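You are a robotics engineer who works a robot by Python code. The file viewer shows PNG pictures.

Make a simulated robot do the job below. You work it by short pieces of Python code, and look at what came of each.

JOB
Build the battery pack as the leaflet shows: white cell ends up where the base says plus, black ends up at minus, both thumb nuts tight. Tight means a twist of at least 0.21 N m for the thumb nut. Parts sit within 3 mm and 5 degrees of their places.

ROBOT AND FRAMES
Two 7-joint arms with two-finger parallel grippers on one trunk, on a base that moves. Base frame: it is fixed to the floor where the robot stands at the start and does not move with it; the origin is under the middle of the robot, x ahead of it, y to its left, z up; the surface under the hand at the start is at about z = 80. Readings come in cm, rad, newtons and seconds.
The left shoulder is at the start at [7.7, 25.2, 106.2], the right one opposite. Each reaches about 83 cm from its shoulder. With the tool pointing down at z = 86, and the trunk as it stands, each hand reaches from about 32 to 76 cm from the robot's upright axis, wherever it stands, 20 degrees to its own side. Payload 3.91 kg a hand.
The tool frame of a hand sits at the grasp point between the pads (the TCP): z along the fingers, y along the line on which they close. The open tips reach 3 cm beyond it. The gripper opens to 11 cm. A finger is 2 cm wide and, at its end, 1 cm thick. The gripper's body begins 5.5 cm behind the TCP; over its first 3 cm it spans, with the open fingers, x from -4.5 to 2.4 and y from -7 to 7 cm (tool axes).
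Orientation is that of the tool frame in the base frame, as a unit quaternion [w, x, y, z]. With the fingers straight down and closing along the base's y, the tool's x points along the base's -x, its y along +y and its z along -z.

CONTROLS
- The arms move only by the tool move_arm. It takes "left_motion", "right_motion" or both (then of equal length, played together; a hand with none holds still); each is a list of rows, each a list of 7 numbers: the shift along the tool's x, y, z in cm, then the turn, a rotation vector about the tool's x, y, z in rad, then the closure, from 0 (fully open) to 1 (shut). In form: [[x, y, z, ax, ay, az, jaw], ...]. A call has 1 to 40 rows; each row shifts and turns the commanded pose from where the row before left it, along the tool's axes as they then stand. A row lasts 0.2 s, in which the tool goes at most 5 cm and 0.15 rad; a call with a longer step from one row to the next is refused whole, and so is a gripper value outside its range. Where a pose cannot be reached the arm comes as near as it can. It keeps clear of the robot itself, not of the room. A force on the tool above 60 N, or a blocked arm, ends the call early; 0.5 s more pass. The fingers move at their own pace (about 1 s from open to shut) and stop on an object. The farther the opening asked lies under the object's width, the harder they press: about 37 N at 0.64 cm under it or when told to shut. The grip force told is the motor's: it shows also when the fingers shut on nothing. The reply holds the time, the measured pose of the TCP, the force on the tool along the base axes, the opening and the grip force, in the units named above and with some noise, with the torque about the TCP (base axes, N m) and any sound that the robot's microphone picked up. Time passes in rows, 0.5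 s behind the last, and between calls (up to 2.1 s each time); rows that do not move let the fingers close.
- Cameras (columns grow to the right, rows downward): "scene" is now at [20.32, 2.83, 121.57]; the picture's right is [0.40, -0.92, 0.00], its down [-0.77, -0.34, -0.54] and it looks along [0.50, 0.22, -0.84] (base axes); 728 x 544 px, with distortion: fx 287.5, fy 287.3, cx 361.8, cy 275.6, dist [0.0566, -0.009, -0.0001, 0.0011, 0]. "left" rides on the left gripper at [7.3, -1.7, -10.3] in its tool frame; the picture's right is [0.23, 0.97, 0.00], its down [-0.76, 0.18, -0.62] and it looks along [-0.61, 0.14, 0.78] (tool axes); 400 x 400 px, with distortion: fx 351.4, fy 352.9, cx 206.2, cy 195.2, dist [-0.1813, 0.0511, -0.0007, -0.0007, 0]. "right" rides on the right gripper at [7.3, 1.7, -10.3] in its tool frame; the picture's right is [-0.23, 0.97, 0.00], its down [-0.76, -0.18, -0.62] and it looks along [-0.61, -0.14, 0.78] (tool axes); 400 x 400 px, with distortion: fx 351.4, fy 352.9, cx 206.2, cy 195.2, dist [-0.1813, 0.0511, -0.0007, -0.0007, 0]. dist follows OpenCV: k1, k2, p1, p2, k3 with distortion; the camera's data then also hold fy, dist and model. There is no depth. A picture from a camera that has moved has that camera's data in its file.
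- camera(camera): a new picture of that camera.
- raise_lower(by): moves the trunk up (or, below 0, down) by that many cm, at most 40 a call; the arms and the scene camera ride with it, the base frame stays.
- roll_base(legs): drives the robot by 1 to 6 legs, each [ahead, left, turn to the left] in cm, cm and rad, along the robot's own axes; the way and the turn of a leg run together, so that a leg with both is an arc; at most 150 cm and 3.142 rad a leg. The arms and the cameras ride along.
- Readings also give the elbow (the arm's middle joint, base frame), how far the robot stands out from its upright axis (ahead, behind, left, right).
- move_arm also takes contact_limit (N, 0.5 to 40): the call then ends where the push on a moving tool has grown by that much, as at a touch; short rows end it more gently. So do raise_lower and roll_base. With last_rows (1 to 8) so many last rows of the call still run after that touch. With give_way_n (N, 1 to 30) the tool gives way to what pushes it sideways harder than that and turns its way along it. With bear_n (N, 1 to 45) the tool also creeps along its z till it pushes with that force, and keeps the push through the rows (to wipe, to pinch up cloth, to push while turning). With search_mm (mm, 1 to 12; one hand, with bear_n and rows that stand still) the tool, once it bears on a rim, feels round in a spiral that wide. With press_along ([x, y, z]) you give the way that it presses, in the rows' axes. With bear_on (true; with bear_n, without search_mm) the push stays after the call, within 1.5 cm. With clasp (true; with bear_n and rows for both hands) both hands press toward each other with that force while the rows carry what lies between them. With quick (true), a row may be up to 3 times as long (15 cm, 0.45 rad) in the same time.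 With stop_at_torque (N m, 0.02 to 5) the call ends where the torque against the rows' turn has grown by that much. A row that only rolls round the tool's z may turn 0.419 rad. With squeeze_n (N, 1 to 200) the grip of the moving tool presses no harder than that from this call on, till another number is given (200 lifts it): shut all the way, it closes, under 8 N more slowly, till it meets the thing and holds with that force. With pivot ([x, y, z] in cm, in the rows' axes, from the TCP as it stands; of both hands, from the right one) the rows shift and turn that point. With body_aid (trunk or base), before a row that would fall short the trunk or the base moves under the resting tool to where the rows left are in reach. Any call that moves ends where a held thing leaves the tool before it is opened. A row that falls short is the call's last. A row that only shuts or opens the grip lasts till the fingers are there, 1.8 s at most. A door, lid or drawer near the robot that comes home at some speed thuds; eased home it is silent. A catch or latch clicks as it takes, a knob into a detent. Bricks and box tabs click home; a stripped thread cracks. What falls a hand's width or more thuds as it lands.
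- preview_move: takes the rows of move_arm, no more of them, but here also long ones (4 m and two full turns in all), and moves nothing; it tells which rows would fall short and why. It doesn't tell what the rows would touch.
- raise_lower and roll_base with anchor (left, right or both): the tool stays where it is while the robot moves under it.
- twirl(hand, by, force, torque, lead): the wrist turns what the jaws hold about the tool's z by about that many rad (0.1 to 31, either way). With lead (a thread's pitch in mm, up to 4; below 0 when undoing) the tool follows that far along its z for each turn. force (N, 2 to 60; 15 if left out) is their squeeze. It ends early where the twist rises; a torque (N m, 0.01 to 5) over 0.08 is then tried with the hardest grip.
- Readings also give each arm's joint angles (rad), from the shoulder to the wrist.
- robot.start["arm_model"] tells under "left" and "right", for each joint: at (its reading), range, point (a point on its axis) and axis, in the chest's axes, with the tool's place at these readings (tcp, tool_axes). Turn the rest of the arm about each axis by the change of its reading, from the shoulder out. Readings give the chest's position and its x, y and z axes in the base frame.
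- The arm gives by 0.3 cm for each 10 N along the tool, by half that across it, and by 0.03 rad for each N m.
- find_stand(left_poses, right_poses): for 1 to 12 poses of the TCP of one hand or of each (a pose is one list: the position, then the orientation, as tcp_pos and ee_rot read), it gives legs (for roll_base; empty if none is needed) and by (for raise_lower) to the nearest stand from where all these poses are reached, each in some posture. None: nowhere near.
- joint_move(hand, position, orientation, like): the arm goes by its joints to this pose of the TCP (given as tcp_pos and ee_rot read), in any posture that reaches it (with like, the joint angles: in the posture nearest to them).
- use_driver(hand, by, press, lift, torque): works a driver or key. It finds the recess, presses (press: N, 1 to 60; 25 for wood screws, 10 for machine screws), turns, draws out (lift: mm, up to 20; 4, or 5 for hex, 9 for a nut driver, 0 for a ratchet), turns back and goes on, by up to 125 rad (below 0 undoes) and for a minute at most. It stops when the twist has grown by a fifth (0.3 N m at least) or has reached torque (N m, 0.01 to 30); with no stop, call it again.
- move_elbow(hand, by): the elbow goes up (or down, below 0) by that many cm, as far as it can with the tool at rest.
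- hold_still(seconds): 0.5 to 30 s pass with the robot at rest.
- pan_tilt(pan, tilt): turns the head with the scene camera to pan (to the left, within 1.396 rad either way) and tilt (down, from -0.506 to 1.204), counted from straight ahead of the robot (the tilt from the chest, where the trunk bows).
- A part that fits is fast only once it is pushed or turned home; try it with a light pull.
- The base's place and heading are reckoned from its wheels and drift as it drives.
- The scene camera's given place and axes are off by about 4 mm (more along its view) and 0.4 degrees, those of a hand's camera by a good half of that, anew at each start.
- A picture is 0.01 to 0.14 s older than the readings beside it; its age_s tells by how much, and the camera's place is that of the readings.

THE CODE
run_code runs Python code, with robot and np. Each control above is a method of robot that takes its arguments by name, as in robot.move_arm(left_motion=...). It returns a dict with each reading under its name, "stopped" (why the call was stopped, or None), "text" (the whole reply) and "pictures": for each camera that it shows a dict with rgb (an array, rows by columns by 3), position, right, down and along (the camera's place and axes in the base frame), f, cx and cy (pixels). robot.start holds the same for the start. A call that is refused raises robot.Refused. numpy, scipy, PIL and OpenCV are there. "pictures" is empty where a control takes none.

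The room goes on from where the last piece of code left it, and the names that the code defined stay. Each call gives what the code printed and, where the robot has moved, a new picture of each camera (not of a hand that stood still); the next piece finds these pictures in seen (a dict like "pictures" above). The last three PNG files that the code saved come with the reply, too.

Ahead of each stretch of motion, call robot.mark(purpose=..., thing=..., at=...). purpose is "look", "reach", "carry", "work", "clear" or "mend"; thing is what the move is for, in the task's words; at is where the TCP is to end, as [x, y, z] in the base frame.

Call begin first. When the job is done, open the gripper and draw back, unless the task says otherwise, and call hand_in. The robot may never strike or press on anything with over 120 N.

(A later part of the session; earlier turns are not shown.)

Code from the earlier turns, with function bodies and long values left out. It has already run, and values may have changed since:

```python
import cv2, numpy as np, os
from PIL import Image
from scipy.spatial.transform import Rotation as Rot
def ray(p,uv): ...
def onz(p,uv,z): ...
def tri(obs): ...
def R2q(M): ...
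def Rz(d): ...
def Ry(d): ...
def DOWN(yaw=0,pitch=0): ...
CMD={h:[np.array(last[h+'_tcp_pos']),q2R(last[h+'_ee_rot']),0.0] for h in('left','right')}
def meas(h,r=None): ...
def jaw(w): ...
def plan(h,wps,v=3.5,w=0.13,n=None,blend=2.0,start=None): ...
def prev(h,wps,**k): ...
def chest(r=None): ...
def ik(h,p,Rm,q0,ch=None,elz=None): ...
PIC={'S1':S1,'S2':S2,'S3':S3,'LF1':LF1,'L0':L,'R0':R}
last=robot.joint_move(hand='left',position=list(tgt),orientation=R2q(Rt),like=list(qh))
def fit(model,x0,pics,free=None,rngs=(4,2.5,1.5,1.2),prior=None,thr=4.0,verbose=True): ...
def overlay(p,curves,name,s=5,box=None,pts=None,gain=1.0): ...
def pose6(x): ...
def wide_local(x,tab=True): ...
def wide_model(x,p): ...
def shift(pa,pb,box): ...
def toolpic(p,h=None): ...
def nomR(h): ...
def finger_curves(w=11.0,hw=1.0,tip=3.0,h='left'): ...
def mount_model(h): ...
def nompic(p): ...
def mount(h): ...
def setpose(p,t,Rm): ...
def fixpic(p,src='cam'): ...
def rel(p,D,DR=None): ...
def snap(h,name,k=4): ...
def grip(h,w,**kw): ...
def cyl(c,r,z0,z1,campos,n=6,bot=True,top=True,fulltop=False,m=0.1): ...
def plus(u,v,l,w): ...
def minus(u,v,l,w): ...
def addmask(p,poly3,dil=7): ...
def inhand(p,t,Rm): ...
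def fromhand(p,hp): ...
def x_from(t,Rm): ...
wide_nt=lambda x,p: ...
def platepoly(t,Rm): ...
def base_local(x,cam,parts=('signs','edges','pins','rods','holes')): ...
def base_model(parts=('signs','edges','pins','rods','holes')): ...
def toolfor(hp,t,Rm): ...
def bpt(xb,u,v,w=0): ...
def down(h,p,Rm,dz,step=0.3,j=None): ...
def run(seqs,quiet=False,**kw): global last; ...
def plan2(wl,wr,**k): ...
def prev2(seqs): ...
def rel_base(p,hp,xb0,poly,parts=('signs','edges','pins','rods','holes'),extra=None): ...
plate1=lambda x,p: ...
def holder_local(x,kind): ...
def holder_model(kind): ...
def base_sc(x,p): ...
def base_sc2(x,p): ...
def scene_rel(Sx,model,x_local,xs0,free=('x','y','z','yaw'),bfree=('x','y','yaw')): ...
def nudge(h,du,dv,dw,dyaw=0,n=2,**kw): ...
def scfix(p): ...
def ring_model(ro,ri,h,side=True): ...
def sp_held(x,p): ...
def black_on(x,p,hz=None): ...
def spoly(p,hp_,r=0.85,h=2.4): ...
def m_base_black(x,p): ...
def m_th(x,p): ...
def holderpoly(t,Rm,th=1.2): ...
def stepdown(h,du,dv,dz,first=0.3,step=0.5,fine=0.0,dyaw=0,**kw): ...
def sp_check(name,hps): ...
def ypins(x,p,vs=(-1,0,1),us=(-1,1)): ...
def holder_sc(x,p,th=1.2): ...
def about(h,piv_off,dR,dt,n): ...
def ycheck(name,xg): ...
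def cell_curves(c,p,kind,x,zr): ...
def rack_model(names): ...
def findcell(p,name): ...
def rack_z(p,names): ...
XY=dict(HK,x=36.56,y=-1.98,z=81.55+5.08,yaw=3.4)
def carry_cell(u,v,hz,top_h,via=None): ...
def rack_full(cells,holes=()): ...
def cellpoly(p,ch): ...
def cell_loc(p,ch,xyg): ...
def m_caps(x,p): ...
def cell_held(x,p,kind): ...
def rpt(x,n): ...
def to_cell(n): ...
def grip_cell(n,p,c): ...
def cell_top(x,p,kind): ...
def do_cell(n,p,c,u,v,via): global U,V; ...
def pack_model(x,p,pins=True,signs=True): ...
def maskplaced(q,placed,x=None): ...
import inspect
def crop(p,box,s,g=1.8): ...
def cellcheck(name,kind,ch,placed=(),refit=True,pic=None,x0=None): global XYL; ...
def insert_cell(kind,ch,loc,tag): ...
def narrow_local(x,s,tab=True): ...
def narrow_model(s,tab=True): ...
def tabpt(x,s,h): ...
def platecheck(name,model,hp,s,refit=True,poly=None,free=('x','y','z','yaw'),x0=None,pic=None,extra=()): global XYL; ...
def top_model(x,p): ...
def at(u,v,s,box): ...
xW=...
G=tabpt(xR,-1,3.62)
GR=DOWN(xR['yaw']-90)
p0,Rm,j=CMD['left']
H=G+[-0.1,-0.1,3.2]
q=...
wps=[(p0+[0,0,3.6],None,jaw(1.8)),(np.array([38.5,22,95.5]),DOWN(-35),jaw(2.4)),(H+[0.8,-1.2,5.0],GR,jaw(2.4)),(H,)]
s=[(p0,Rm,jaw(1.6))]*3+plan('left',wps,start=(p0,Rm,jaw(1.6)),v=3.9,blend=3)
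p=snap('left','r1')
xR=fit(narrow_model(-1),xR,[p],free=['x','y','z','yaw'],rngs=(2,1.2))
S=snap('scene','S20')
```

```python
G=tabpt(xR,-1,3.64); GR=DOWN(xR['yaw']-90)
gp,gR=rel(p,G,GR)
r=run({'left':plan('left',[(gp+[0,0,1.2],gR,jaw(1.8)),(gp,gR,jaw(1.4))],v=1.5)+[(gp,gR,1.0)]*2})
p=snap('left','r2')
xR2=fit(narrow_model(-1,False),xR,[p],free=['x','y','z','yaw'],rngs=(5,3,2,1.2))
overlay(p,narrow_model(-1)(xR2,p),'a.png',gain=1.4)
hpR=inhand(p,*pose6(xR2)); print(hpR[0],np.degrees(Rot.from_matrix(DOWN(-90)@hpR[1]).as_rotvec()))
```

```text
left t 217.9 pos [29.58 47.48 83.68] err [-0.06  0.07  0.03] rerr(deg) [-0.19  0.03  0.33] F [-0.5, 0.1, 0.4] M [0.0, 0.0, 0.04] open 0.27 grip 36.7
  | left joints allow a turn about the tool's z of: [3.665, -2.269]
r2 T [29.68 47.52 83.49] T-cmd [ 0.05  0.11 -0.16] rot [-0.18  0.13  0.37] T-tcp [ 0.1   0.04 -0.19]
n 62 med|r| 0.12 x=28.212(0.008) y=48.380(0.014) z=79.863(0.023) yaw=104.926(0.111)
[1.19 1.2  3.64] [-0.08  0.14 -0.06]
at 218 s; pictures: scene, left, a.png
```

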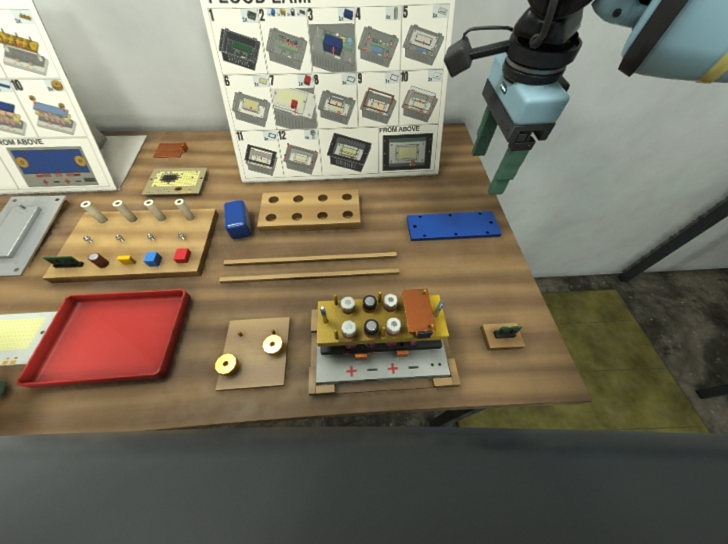

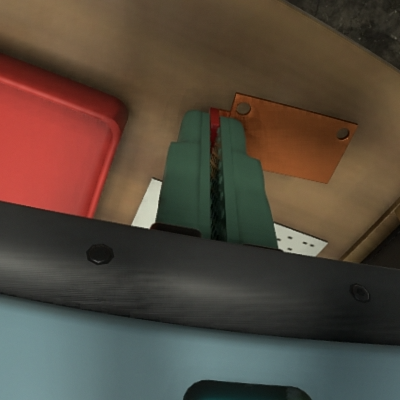

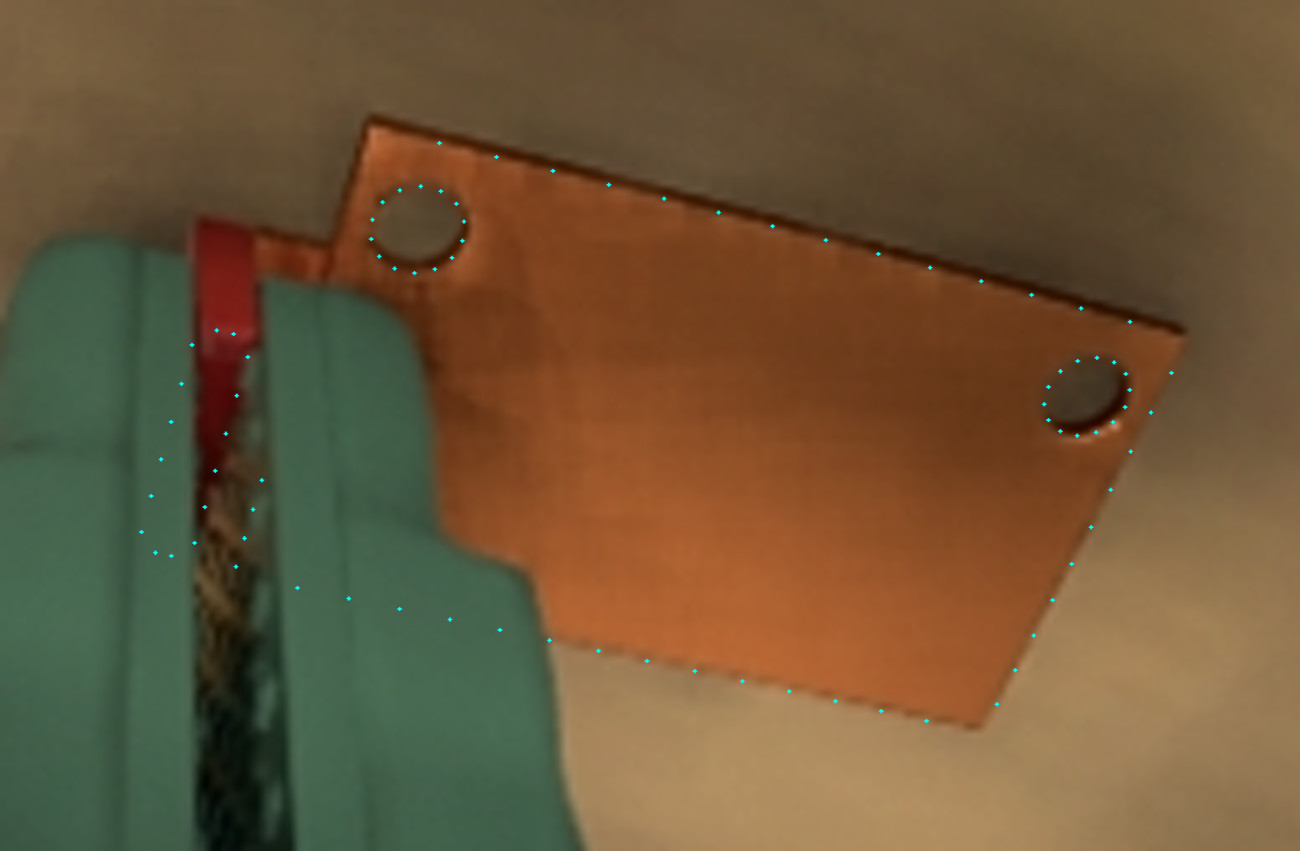

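```python
COVERED=[(-1.7,-4.2),(1.7,-4.2),(-1.7,4.2),(1.7,4.2)]
D,DR=toolfor(hpR,bpt(XY,-2.4,5.8,3.1),Rz(XY['yaw']-0.4)); off=np.array([0.13,0.0,0.35])
robot.mark(purpose='carry',thing='narrow top plate with the red tab',at=list(D-[0,0,1.2]))
p0=CMD['left'][0]; D=D-off
s=plan('left',[(p0+[0,0,7],),(np.array([38,24,96.0]),DOWN(-38)),(D+[0.3,0.3,3.8],DR),(D,)],v=3.8,blend=2.4)
print(min(P_[2] for P_,_,_ in s if P_[1]<12 and P_[1]>D[1]+0.4), len(s))
r=run({'left':s})
plB=np.array([bpt(XY,u,v,1.9) for u,v in((-3.8,-3),(2.9,-3),(2.9,-6.4),(-3.8,-6.4))])
hp,loc=platecheck('r3',narrow_model(-1,False),hpR,-1,refit=False,extra=[plB])
```

```text
95.97502026874491 19
left t 222.1 pos [32.71  2.33 92.98] err [ 0.04 -0.04  0.02] rerr(deg) [-0.4  -0.03  0.01] F [-0.2, 0.4, -0.1] M [-0.03, 0.01, -0.02] open 0.27 grip 37.3
  | left joints allow a turn about the tool's z of: [3.316, -2.793]
r3 T [32.85  2.27 93.04] T-cmd [ 0.18 -0.1   0.08] rot [-0.49  0.13  0.18] T-tcp [ 0.14 -0.06  0.06]
n 145 med|r| 0.17 x=36.677(0.004) y=-2.203(0.007) z=86.585(0.012) yaw=3.400(0.041)
n 145 med|r| 0.17 x=36.677(0.004) y=-2.203(0.007) z=86.585(0.012) yaw=3.400(0.041)
front hole [-2.35  5.85  2.81] rear hole [2.45 5.83 2.8 ] tilt [-0.49  0.16 -0.22] hp [1.19 1.2  3.64]
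at 222 s; pictures: scene, left, a.png
```

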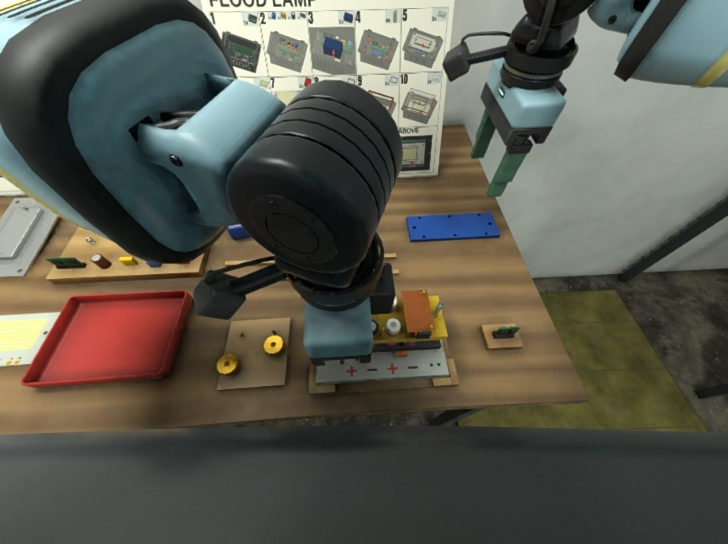

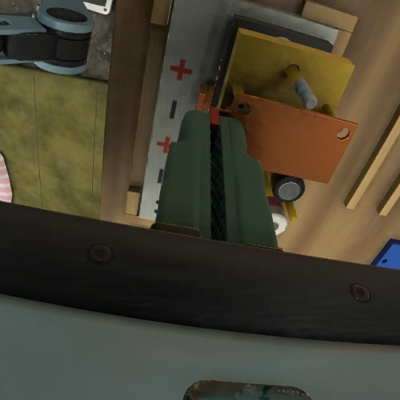

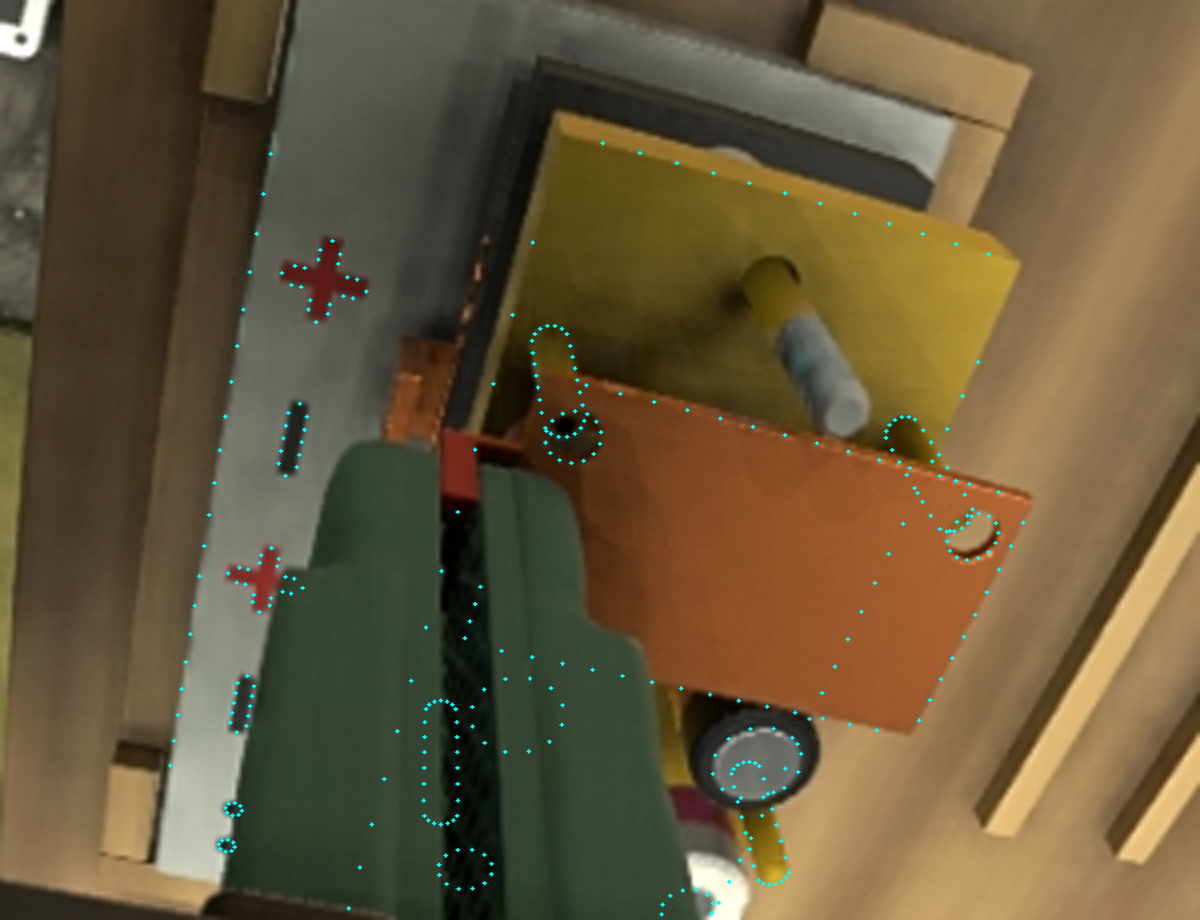

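```python
r=stepdown('left',-0.05,-0.06,1.0,first=0.25,step=0.2,dyaw=0.1,contact_limit=3)
hp,loc=platecheck('r4',narrow_model(-1,False),hpR,-1,refit=False,extra=[plB])
Image.fromarray(crop(PIC['r4'],(220,85,370,165),8,1.6)).save('b.png')
```

```text
left t 223.9 pos [32.75  2.27 92.25] err [ 0.13 -0.03  0.29] rerr(deg) [-0.33  0.05 -0.09] F [-0.3, -0.3, 0.3] M [0.02, 0.0, -0.03] open 0.27 grip 37.5
STOPPED: stopped in row 5 (left hand): the force on the tool changed by as much as was asked; the commanded pose now lies on the row's line, as far along as the tool got
  | left joints allow a turn about the tool's z of: [3.316, -2.618] / stopped in row 5 (left hand): the force on the tool changed by as much as was asked; the commanded pose now lies on the row's line, as far along as the tool got
r4 T [32.74  2.35 92.26] T-cmd [0.12 0.05 0.03] rot [-0.41 -0.1   0.13] T-tcp [-0.01  0.08  0.01]
n 135 med|r| 0.17 x=36.659(0.004) y=-2.027(0.005) z=86.678(0.012) yaw=3.425(0.041)
n 135 med|r| 0.17 x=36.659(0.004) y=-2.027(0.005) z=86.678(0.012) yaw=3.424(0.041)
front hole [-2.43  5.78  1.94] rear hole [2.37 5.76 1.95] tilt [-0.42 -0.08 -0.19] hp [1.19 1.2  3.64]
at 224 s; pictures: scene, left, a.png, b.png
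```

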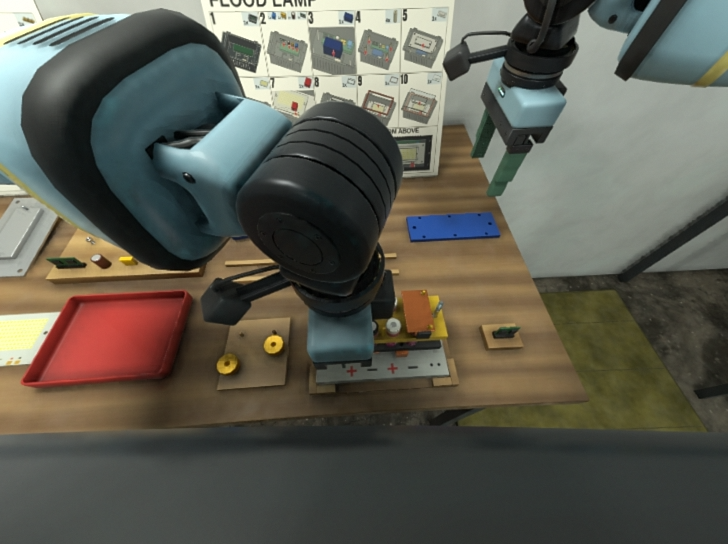

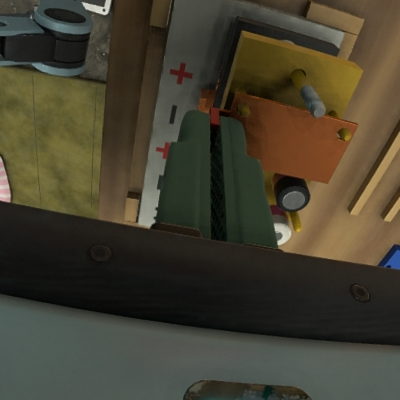

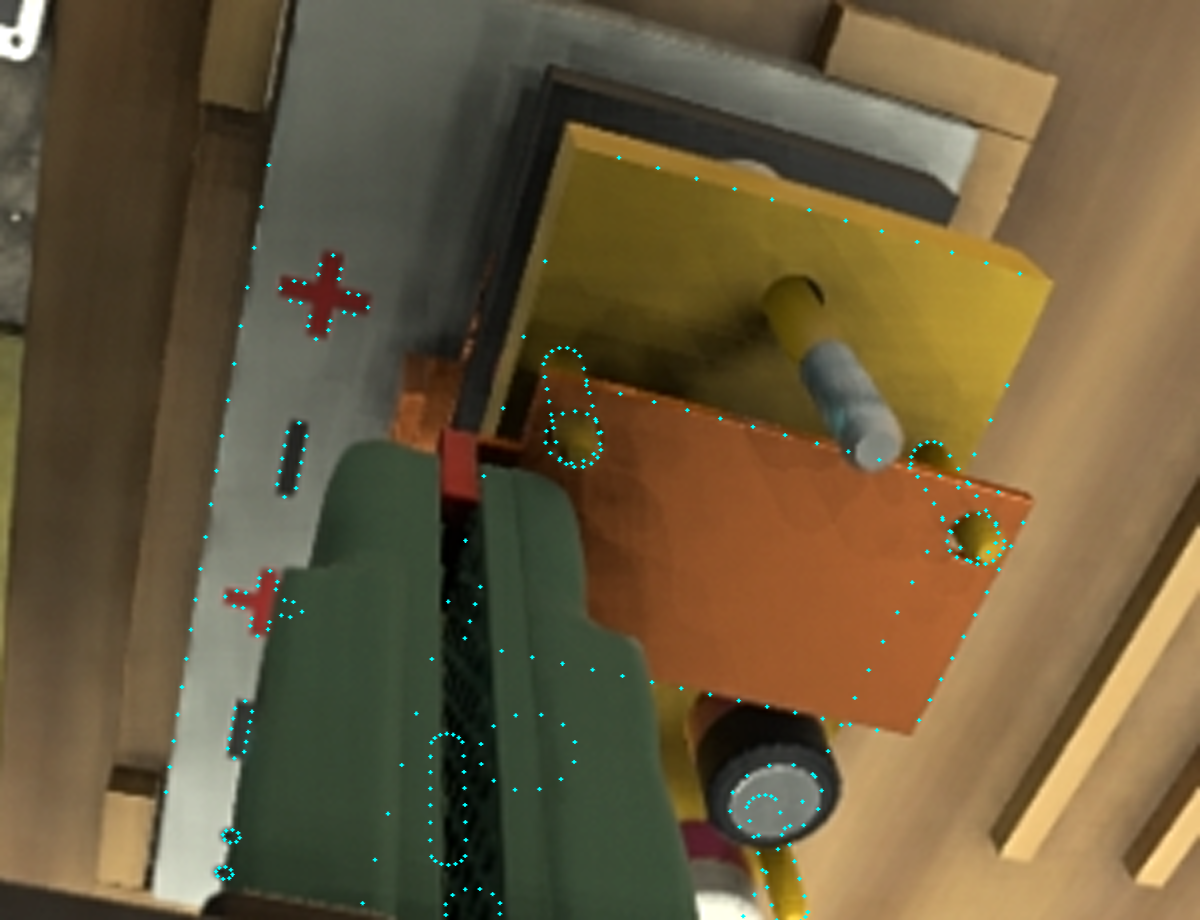

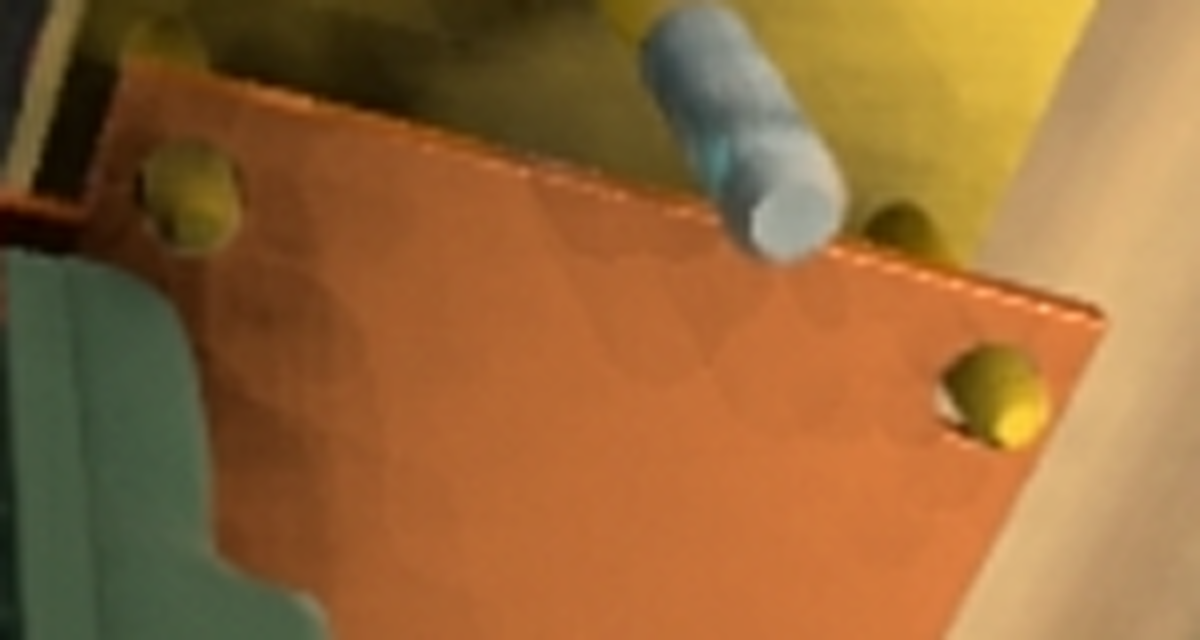

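```python
print(last['text'])
tw=np.array([82.3,40.7,80.05])
def leanR(yaw,th): return Rz(yaw)@Ry(-th)@DOWN(0)
for th in (0,10,15,20,30):
    Rm_=leanR(4.5,th); P_=tw+[0,0,0.65+np.sin(np.radians(th))]-3*Rm_[:,2]
    r=robot.find_stand(left_poses=[list(P_)+list(R2q(Rm_)),list(P_+[0,0,4])+list(R2q(Rm_))])
    print(th,P_,Rm_[:,2],r['text'])
```

```text
clock: 223.9
left_tcp_pos: [32.75, 2.27, 92.25]
left_ee_rot: [0.002, 0.688, 0.726, -0.001]
left_contact_force: [-0.3, -0.3, 0.3]
left_moment: [0.02, 0.0, -0.03]
left_opening: 0.27
left_gripper_force: 37.5
left_joint angles: [2.267, 0.307, -1.532, 2.21, 1.719, -1.553, 0.389]
left_elbow: [39.91, 32.5, 111.17]
right_tcp_pos: [58.61, -18.7, 95.13]
right_ee_rot: [0.002, 0.686, 0.728, 0.002]
right_contact_force: [-0.6, -0.2, -0.7]
right_moment: [-0.01, 0.03, 0.01]
right_opening: 7.96
right_gripper_force: 0.0
right_joint angles: [2.361, 0.564, -1.696, 1.454, -1.381, 1.59, -0.75]
right_elbow: [36.56, -40.46, 112.91]
left joints allow a turn about the tool's z of: [3.316, -2.618]
trunk travel left (down, up): [-32.9, 18.6]
robot x, y, heading: [0.02, 0.18, -0.003]
stands out: [64.3, 31.1, 38.6, 47.7]
chest position: [5.96, -0.03, 107.63]
chest axes: [[0.8476, 0.0, -0.5306], [0.0, 1.0, 0.0], [0.5306, 0.0, 0.8476]]
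head pan, tilt: [-0.002, 0.998]
stopped in row 5 (left hand): the force on the tool changed by as much as was asked; the commanded pose now lies on the row's line, as far along as the tool got
0 [82.3 40.7 83.7] [ 0.  0. -1.] legs: [[22.5, 7.5, 0.0], [0.0, 0.0, -0.262]]
by: 10.0
10 [81.78 40.66 83.83] [ 0.17  0.01 -0.98] legs: [[15.0, 7.5, 0.0], [0.0, 0.0, -0.262]]
by: 0.0
15 [81.53 40.64 83.86] [ 0.26  0.02 -0.97] legs: [[15.0, 7.5, 0.0], [0.0, 0.0, -0.262]]
by: 0.0
20 [81.28 40.62 83.86] [ 0.34  0.03 -0.94] legs: [[15.0, 7.5, 0.0], [0.0, 0.0, -0.262]]
by: 0.0
30 [80.8  40.58 83.8 ] [ 0.5   0.04 -0.87] legs: [[15.0, 7.5, 0.0]]
by: 0.0
at 224 s; pictures: scene
```

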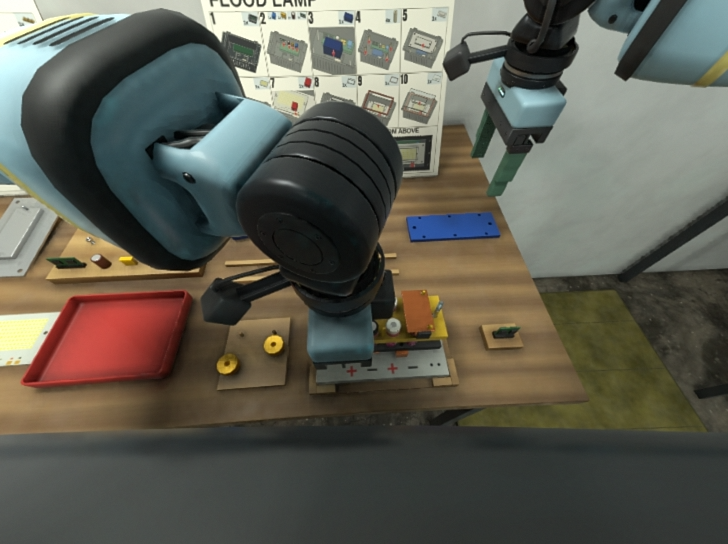

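```python
S=PIC['S20']; print(S['position'])
Image.fromarray(crop(S,(380,370,728,450),4,2.0)).save('a.png')
Image.fromarray(np.hstack([crop(PIC['S2'],(150,270,270,400),6,2.0),crop(PIC['r4'],(0,0,120,130),6,2.0)])).save('b.png')
for nm,uv in dict(fl=(0,435),fr=(590,402),br=(466,124),bl=(100,131)).items(): print(nm,onz(S,np.array(uv,float),79.85))
p=PIC['S2']
for uv in [(271,483),(462,747)]: print('S2 edge',onz(p,np.array(uv)/2,79.85))
big=[crop(PIC[k],(0,0,400,230),1.8,1.8) for k in ('r3','jFB3d','n3','jFB2')]
Image.fromarray(np.vstack([np.hstack(big[:2]),np.hstack(big[2:])])).save('c.png')
```

```text
[ 20.93  -0.01 121.47]
fl [24.81 43.8  79.85]
fr [ 28.1  -29.69  79.85]
br [ 93.2  -26.34  79.85]
bl [88.8  62.44 79.85]
S2 edge [ 20.28 113.96  79.85]
S2 edge [23.49 46.57 79.85]
at 224 s; pictures: a.png, b.png, c.png
```

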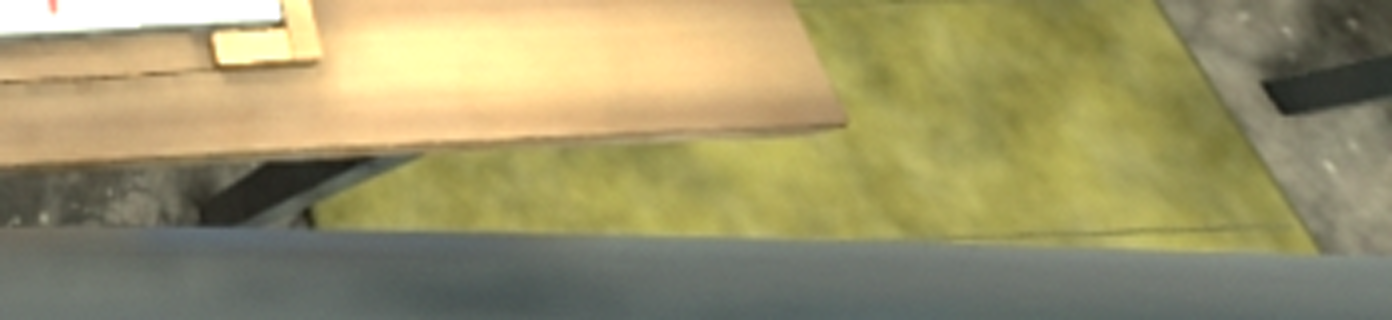

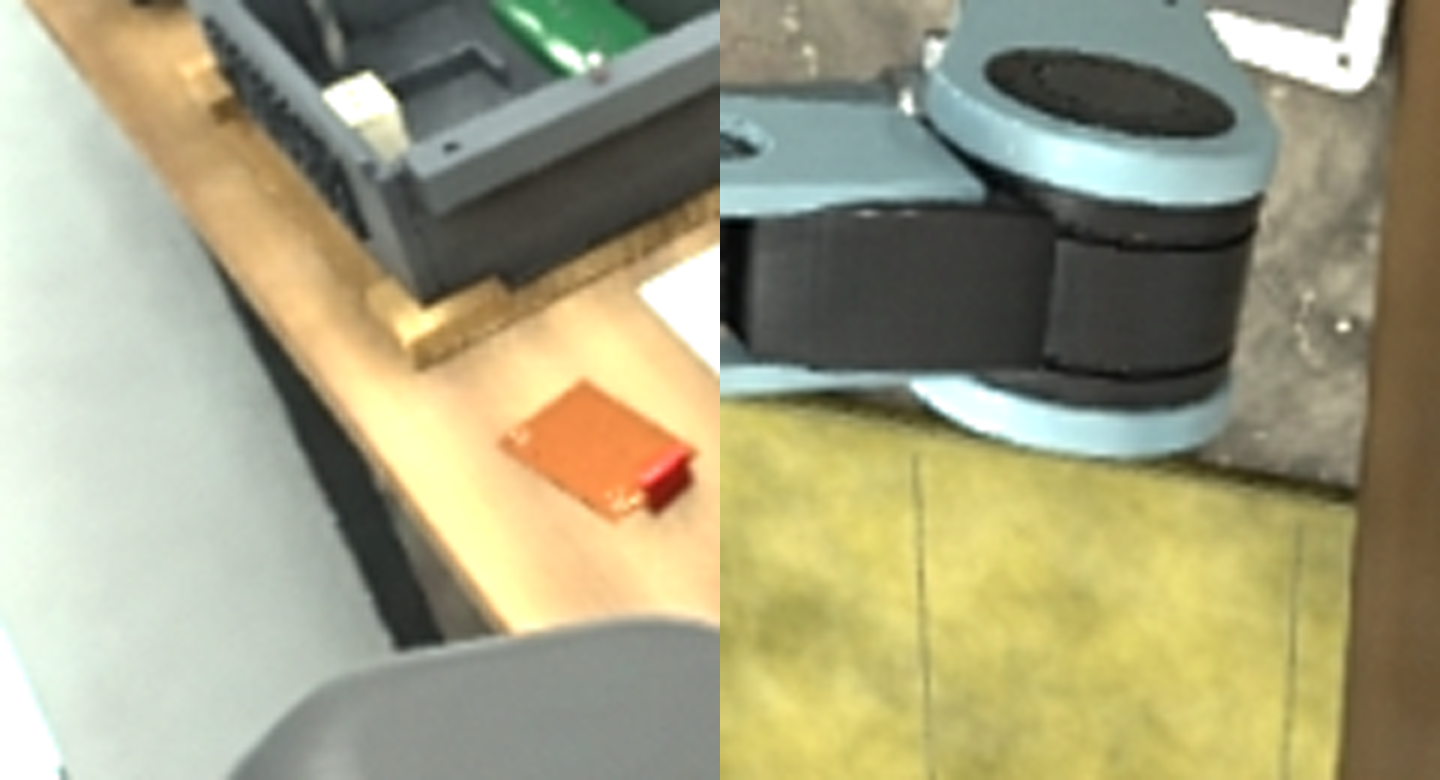

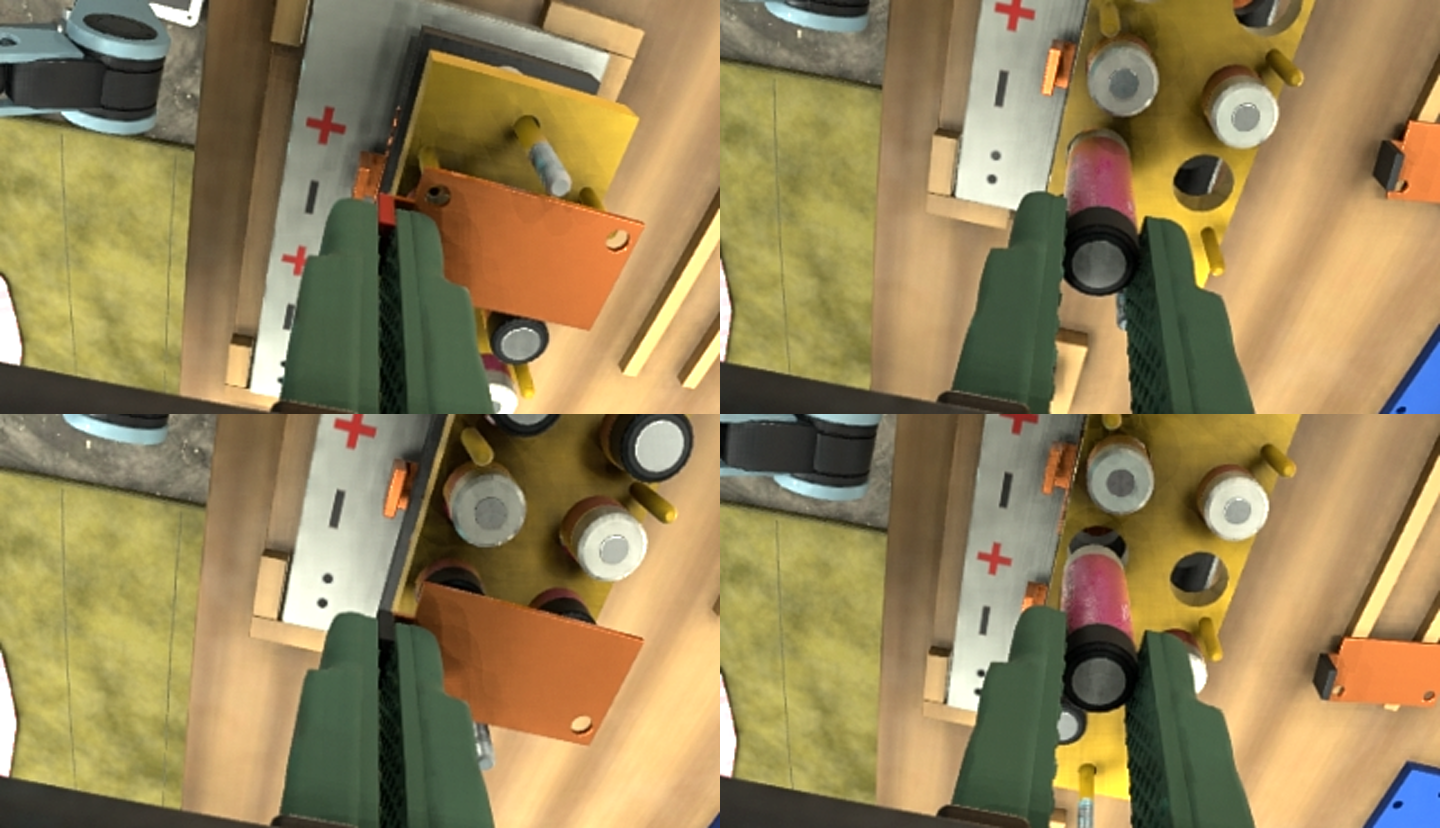

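```python
print('leg foot',onz(S,np.array([431,425.]),0),onz(S,np.array([458,425.]),0),'mat',onz(S,np.array([459,422.]),0.5))
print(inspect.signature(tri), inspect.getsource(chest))
# knee: the dark cylinder's front right corner in three pictures
obs=[('r3',(156/1.8,109/1.8)),('jFB2',((867-720)/1.8,(473-414)/1.8)),('n3',(167/1.8,(417-414)/1.8))]
A=np.zeros((3,3)); b=np.zeros(3)
for nm,uv in obs:
    pp=PIC[nm]; d=ray(pp,np.array(uv)); d=d[1] if isinstance(d,tuple) else d; d=d/np.linalg.norm(d); M=np.eye(3)-np.outer(d,d); A+=M; b+=M@pp['position']; print(nm,pp['position'],d)
print('knee',np.linalg.solve(A,b))
print('white frame',onz(PIC['r3'],np.array([198/1.8,24/1.8]),0),onz(PIC['r3'],np.array([198/1.8,24/1.8]),15))
c0=chest(); q0=np.array([2.3,1.2,-1.6,1.0,1.6,-1.5,0.0])
for th in (0,8,15,20):
    Rm_=leanR(4.5,th); P_=tw+[0,0,0.65+np.sin(np.radians(th))]-3*Rm_[:,2]
    for (dx,dy,dh) in ((10,0,0),(12,0,0),(14,0,0),(16,0,0),(18,0,0),(14,7,0),(10,7,-15),(12,7,-15),(8,10,-25)):
        ch_=(Rz(dh)@c0[0]+[dx,dy,0],Rz(dh)@c0[1])
        q,e,m,el=ik('left',P_,Rm_,q0,ch_)
        print(th,(dx,dy,dh),'err %.2f'%e,np.round(q,2),el)
```

```text
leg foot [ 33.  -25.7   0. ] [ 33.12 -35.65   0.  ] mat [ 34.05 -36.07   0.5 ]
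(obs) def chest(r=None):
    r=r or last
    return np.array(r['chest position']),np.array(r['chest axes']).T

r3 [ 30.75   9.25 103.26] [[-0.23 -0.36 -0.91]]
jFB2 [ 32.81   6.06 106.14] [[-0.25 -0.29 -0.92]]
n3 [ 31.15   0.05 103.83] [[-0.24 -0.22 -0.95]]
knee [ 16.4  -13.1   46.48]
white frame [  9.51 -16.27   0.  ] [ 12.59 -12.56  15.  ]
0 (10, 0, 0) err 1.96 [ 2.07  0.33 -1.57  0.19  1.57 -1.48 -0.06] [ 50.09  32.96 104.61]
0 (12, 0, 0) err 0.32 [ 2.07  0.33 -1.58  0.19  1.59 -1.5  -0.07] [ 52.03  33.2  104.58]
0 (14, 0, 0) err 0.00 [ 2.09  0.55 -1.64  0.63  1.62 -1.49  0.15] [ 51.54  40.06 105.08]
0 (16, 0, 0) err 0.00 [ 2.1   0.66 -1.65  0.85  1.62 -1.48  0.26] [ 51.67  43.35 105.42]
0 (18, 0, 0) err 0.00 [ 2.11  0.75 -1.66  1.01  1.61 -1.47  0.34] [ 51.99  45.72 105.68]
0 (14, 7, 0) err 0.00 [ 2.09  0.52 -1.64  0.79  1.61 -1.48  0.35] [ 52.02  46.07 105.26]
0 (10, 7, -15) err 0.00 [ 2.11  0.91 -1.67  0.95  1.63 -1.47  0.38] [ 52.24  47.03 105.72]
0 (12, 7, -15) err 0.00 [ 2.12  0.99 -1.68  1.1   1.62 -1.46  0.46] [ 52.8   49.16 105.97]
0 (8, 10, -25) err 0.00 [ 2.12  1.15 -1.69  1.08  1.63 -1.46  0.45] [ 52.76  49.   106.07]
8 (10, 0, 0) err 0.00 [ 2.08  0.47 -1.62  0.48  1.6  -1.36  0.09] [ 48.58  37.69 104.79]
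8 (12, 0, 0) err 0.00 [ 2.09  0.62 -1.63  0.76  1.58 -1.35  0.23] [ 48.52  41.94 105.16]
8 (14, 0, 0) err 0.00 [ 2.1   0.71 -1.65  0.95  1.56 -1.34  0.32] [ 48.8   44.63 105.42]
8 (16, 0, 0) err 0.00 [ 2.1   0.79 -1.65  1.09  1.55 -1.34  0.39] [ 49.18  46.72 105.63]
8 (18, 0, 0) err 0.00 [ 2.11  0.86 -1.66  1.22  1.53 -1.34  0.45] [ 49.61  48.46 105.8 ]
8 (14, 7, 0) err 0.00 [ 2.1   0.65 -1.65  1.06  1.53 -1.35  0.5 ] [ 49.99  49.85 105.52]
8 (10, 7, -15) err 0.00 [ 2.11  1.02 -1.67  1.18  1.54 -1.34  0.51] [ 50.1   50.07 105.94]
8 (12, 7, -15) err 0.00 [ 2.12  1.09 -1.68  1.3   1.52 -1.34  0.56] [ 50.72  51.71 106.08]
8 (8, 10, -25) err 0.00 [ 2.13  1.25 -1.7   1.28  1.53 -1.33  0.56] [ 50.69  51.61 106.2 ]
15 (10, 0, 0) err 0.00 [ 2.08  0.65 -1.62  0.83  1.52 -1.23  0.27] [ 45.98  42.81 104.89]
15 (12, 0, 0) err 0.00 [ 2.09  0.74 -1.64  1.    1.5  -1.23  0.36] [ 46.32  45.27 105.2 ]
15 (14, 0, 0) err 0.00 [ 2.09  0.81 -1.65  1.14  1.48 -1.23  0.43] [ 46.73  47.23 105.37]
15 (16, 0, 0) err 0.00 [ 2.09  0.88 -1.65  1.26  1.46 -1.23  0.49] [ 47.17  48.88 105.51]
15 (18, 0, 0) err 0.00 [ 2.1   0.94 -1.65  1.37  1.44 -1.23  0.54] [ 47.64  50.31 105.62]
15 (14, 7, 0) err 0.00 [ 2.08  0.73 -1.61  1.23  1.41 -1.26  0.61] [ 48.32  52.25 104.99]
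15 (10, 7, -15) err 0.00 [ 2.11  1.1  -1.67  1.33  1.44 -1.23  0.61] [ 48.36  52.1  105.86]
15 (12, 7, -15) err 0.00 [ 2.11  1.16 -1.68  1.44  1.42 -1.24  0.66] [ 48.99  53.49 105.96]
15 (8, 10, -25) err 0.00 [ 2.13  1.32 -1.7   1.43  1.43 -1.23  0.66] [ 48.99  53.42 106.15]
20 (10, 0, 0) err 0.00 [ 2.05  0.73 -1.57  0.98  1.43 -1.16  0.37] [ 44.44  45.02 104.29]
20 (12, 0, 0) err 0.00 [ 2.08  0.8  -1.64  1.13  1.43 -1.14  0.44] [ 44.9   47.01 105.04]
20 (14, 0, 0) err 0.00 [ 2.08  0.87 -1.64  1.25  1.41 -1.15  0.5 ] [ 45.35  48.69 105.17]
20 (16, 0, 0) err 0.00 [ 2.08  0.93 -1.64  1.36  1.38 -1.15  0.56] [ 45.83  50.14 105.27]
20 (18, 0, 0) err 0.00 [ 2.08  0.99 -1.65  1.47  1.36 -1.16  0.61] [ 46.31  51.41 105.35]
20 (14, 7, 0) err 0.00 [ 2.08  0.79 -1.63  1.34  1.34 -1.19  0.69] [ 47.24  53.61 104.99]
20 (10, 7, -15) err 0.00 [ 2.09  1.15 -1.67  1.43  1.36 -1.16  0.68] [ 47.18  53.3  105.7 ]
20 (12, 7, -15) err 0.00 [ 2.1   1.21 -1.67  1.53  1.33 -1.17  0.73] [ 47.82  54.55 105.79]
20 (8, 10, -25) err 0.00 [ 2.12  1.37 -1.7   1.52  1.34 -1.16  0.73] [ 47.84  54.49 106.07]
at 224 s; pictures: none, as the robot has not moved
```

```python
b1=onz(S,np.array([117.,191]),79.9); b2=onz(S,np.array([243.,182]),79.9); b3=onz(S,np.array([438.,175]),79.9); print('battery leaflet right foot',b1,'lamp leaflet left foot',b2,'right foot',b3)
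p=PIC['S2']
def ony(p,uv,y):
    d=ray(p,np.array(uv,float))[0]; return p['position']+d*(y-p['position'][1])/d[1]
print(onz(p,np.array([783,540])/2,79.9), ony(p,np.array([874,316])/2,b1[1]+0.8), onz(p,np.array([961,623])/2,79.9), ony(p,np.array([1096,356])/2,b2[1]+0.8))
print('posts',[onz(p,np.array(uv)/2,79.9+1) for uv in((747,572),(778,590),(812,612),(850,634))])
print('wall',onz(S,np.array([190.,130]),79.85))
```

```text
battery leaflet right foot [68.17 49.71 79.9 ] lamp leaflet left foot [71.51 25.36 79.9 ] right foot [ 73.85 -16.72  79.9 ]
[68.97 50.37 79.9 ] [ 82.58  50.51 106.74] [71.99 25.59 79.9 ] [ 84.8   26.16 106.77]
posts [array([59.4 , 47.43, 80.9 ]), array([59.77, 42.42, 80.9 ]), array([59.85, 37.12, 80.9 ]), array([60.25, 32.03, 80.9 ])]
wall [90.19 42.06 79.85]
at 224 s; pictures: none, as the robot has not moved
```

```python
TH=10
RW=leanR(4.5,TH); GW=tw+[0,0,0.6+np.sin(np.radians(TH))]-3*RW[:,2]; print(GW)
p0,Rm,j=CMD['left']
for dx in (10,11,12):
    A=GW-[dx,0,0]
    r=prev('left',[(p0+[0,0,4],),(np.array([45,22,97.]),leanR(-35,5)),(A+[-10,-1,12],RW),(A+[0,0,3.5],),(A+[0.7,0.5,-0.3],)],v=4.2,blend=3)
```

```text
[81.78 40.66 83.78]
every row is in reach
every row is in reach
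every row is in reach
at 224 s; pictures: scene
```

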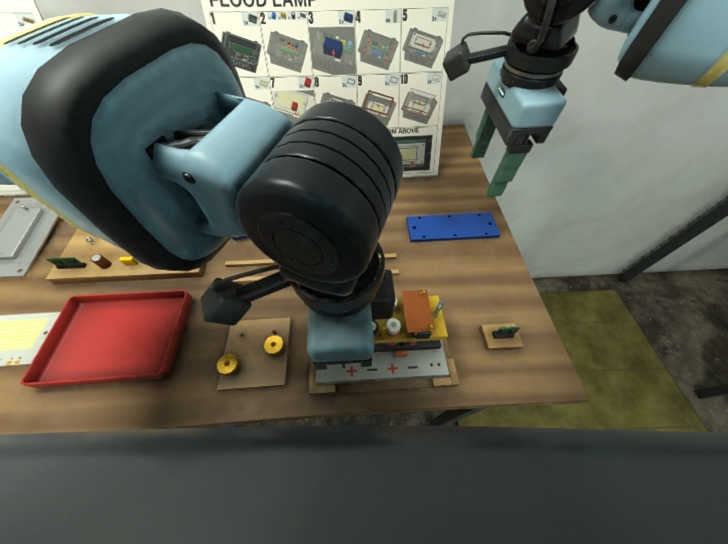

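```python
robot.mark(purpose='reach',thing='wide top plate',at=list(GW))
A=GW-[11.5,0,0]
s=[(p0,Rm,jaw(1.6))]*3+plan('left',[(p0+[0,0,4.2],None,jaw(1.8)),(np.array([44,23,97.]),leanR(-38,5),jaw(2.4)),(A+[-10,-0.6,11],RW,jaw(2.6))],start=(p0,Rm,jaw(1.6)),v=4.0,blend=3)
r=run({'left':s})
S=snap('scene','S21'); Image.fromarray(crop(S,(300,270,470,400),7,1.2)).save('b.png')
before={h:meas(h) for h in('left','right')}; b0=np.array(last['robot x, y, heading'])
r=robot.roll_base(legs=[[11.5,0,0]]); last=r; print(r['text'])
```

```text
left t 228.4 pos [60.36 40.17 94.68] err [ 0.08  0.11 -0.1 ] rerr(deg) [-0.39 -0.01 -0.04] F [-0.2, -0.1, 0.2] M [-0.01, 0.0, 0.01] open 2.46 grip 0.2
  | left joints allow a turn about the tool's z of: [3.491, -2.443]
clock: 229.5
left_tcp_pos: [72.46, 39.99, 94.41]
left_ee_rot: [0.085, -0.037, 0.996, 0.001]
left_contact_force: [0.1, 0.7, -0.1]
left_moment: [-0.04, 0.07, 0.01]
left_opening: 2.46
left_gripper_force: 0.0
left_joint angles: [2.238, 0.977, -1.531, 1.442, 1.531, -1.557, 0.541]
left_elbow: [40.21, 50.92, 109.02]
right_tcp_pos: [70.69, -18.7, 95.14]
right_ee_rot: [0.001, 0.686, 0.728, 0.0]
right_contact_force: [1.3, 0.6, -0.3]
right_moment: [-0.01, 0.08, -0.02]
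right_opening: 7.96
right_gripper_force: 0.1
right_joint angles: [2.36, 0.562, -1.698, 1.45, -1.381, 1.588, -0.752]
right_elbow: [48.41, -40.75, 113.21]
trunk travel left (down, up): [-32.9, 18.5]
robot x, y, heading: [11.44, 0.03, -0.001]
stands out: [64.7, 30.8, 57.7, 47.6]
chest position: [18.05, -0.07, 107.58]
chest axes: [[0.846, -0.0003, -0.5332], [0.0004, 1.0, 0.0], [0.5332, -0.0002, 0.846]]
head pan, tilt: [-0.002, 1.0]
at 229 s; pictures: scene, right, left, b.png
```

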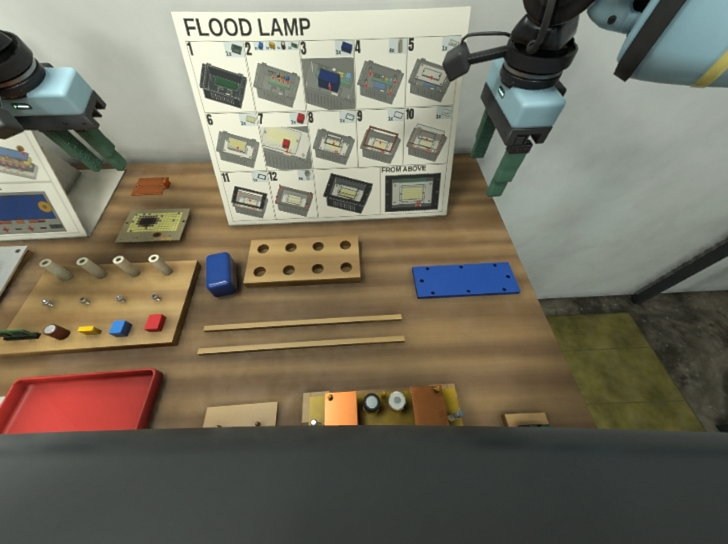

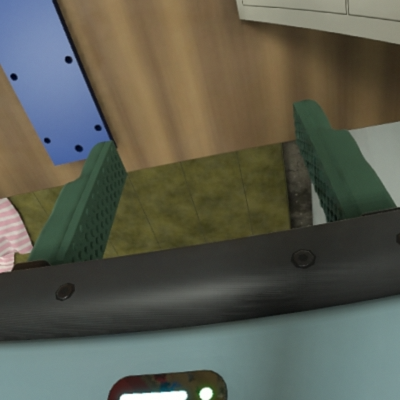

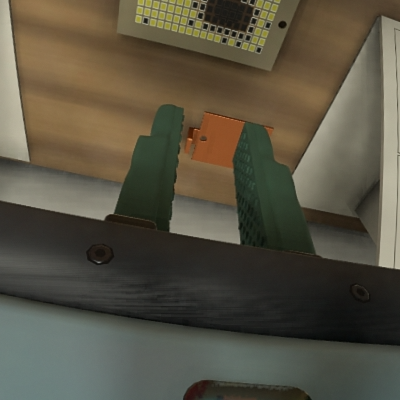

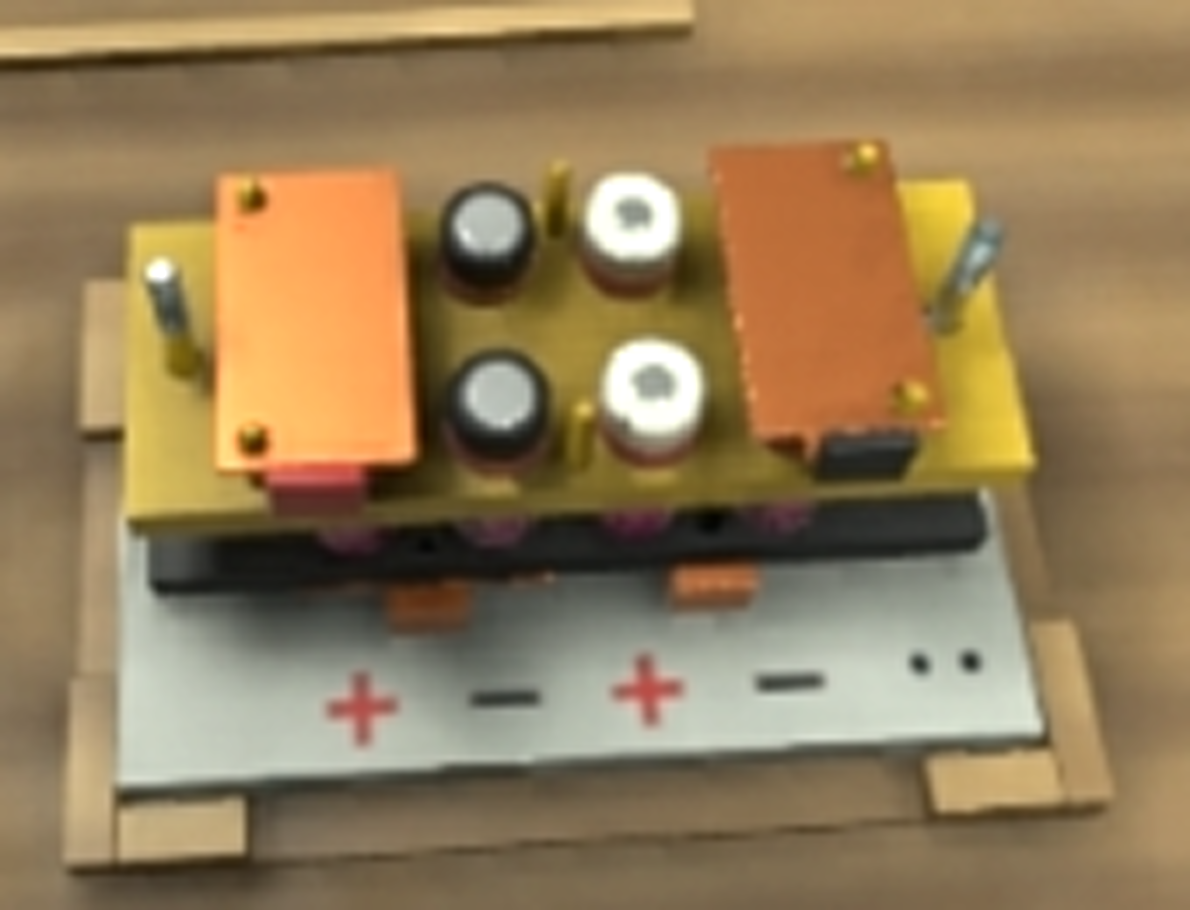

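```python
def rebase(b0):
    b1=np.array(last['robot x, y, heading']); dR=Rz(np.degrees(b1[2]-b0[2]))
    for h in('left','right'):
        CMD[h][0]=dR@(CMD[h][0]-[b0[0],b0[1],0])+[b1[0],b1[1],0]; CMD[h][1]=dR@CMD[h][1]
print(b0,last['robot x, y, heading']); rebase(b0)
p=snap('left','w1')
print(last['left_tcp_pos'],last['chest position'],last['robot x, y, heading'])
xW=fit(wide_model,dict(xW,x=82.2,y=41.9),[p],free=['x','y','yaw'],rngs=(8,5,3,2,1.2))
overlay(p,wide_model(xW,p),'a.png',gain=1.4)
```

```text
[ 0.02  0.18 -0.  ] [11.44, 0.03, -0.001]
w1 T [72.45 40.16 94.38] T-cmd [ 0.83  0.13 -0.4 ] rot [-0.35  0.36 -0.19] T-tcp [-0.01  0.17 -0.03]
[72.46, 39.99, 94.41] [18.05, -0.07, 107.58] [11.44, 0.03, -0.001]
n 62 med|r| 0.22 x=82.093(0.011) y=42.076(0.009) yaw=93.344(0.283)
at 229 s; pictures: a.png
```

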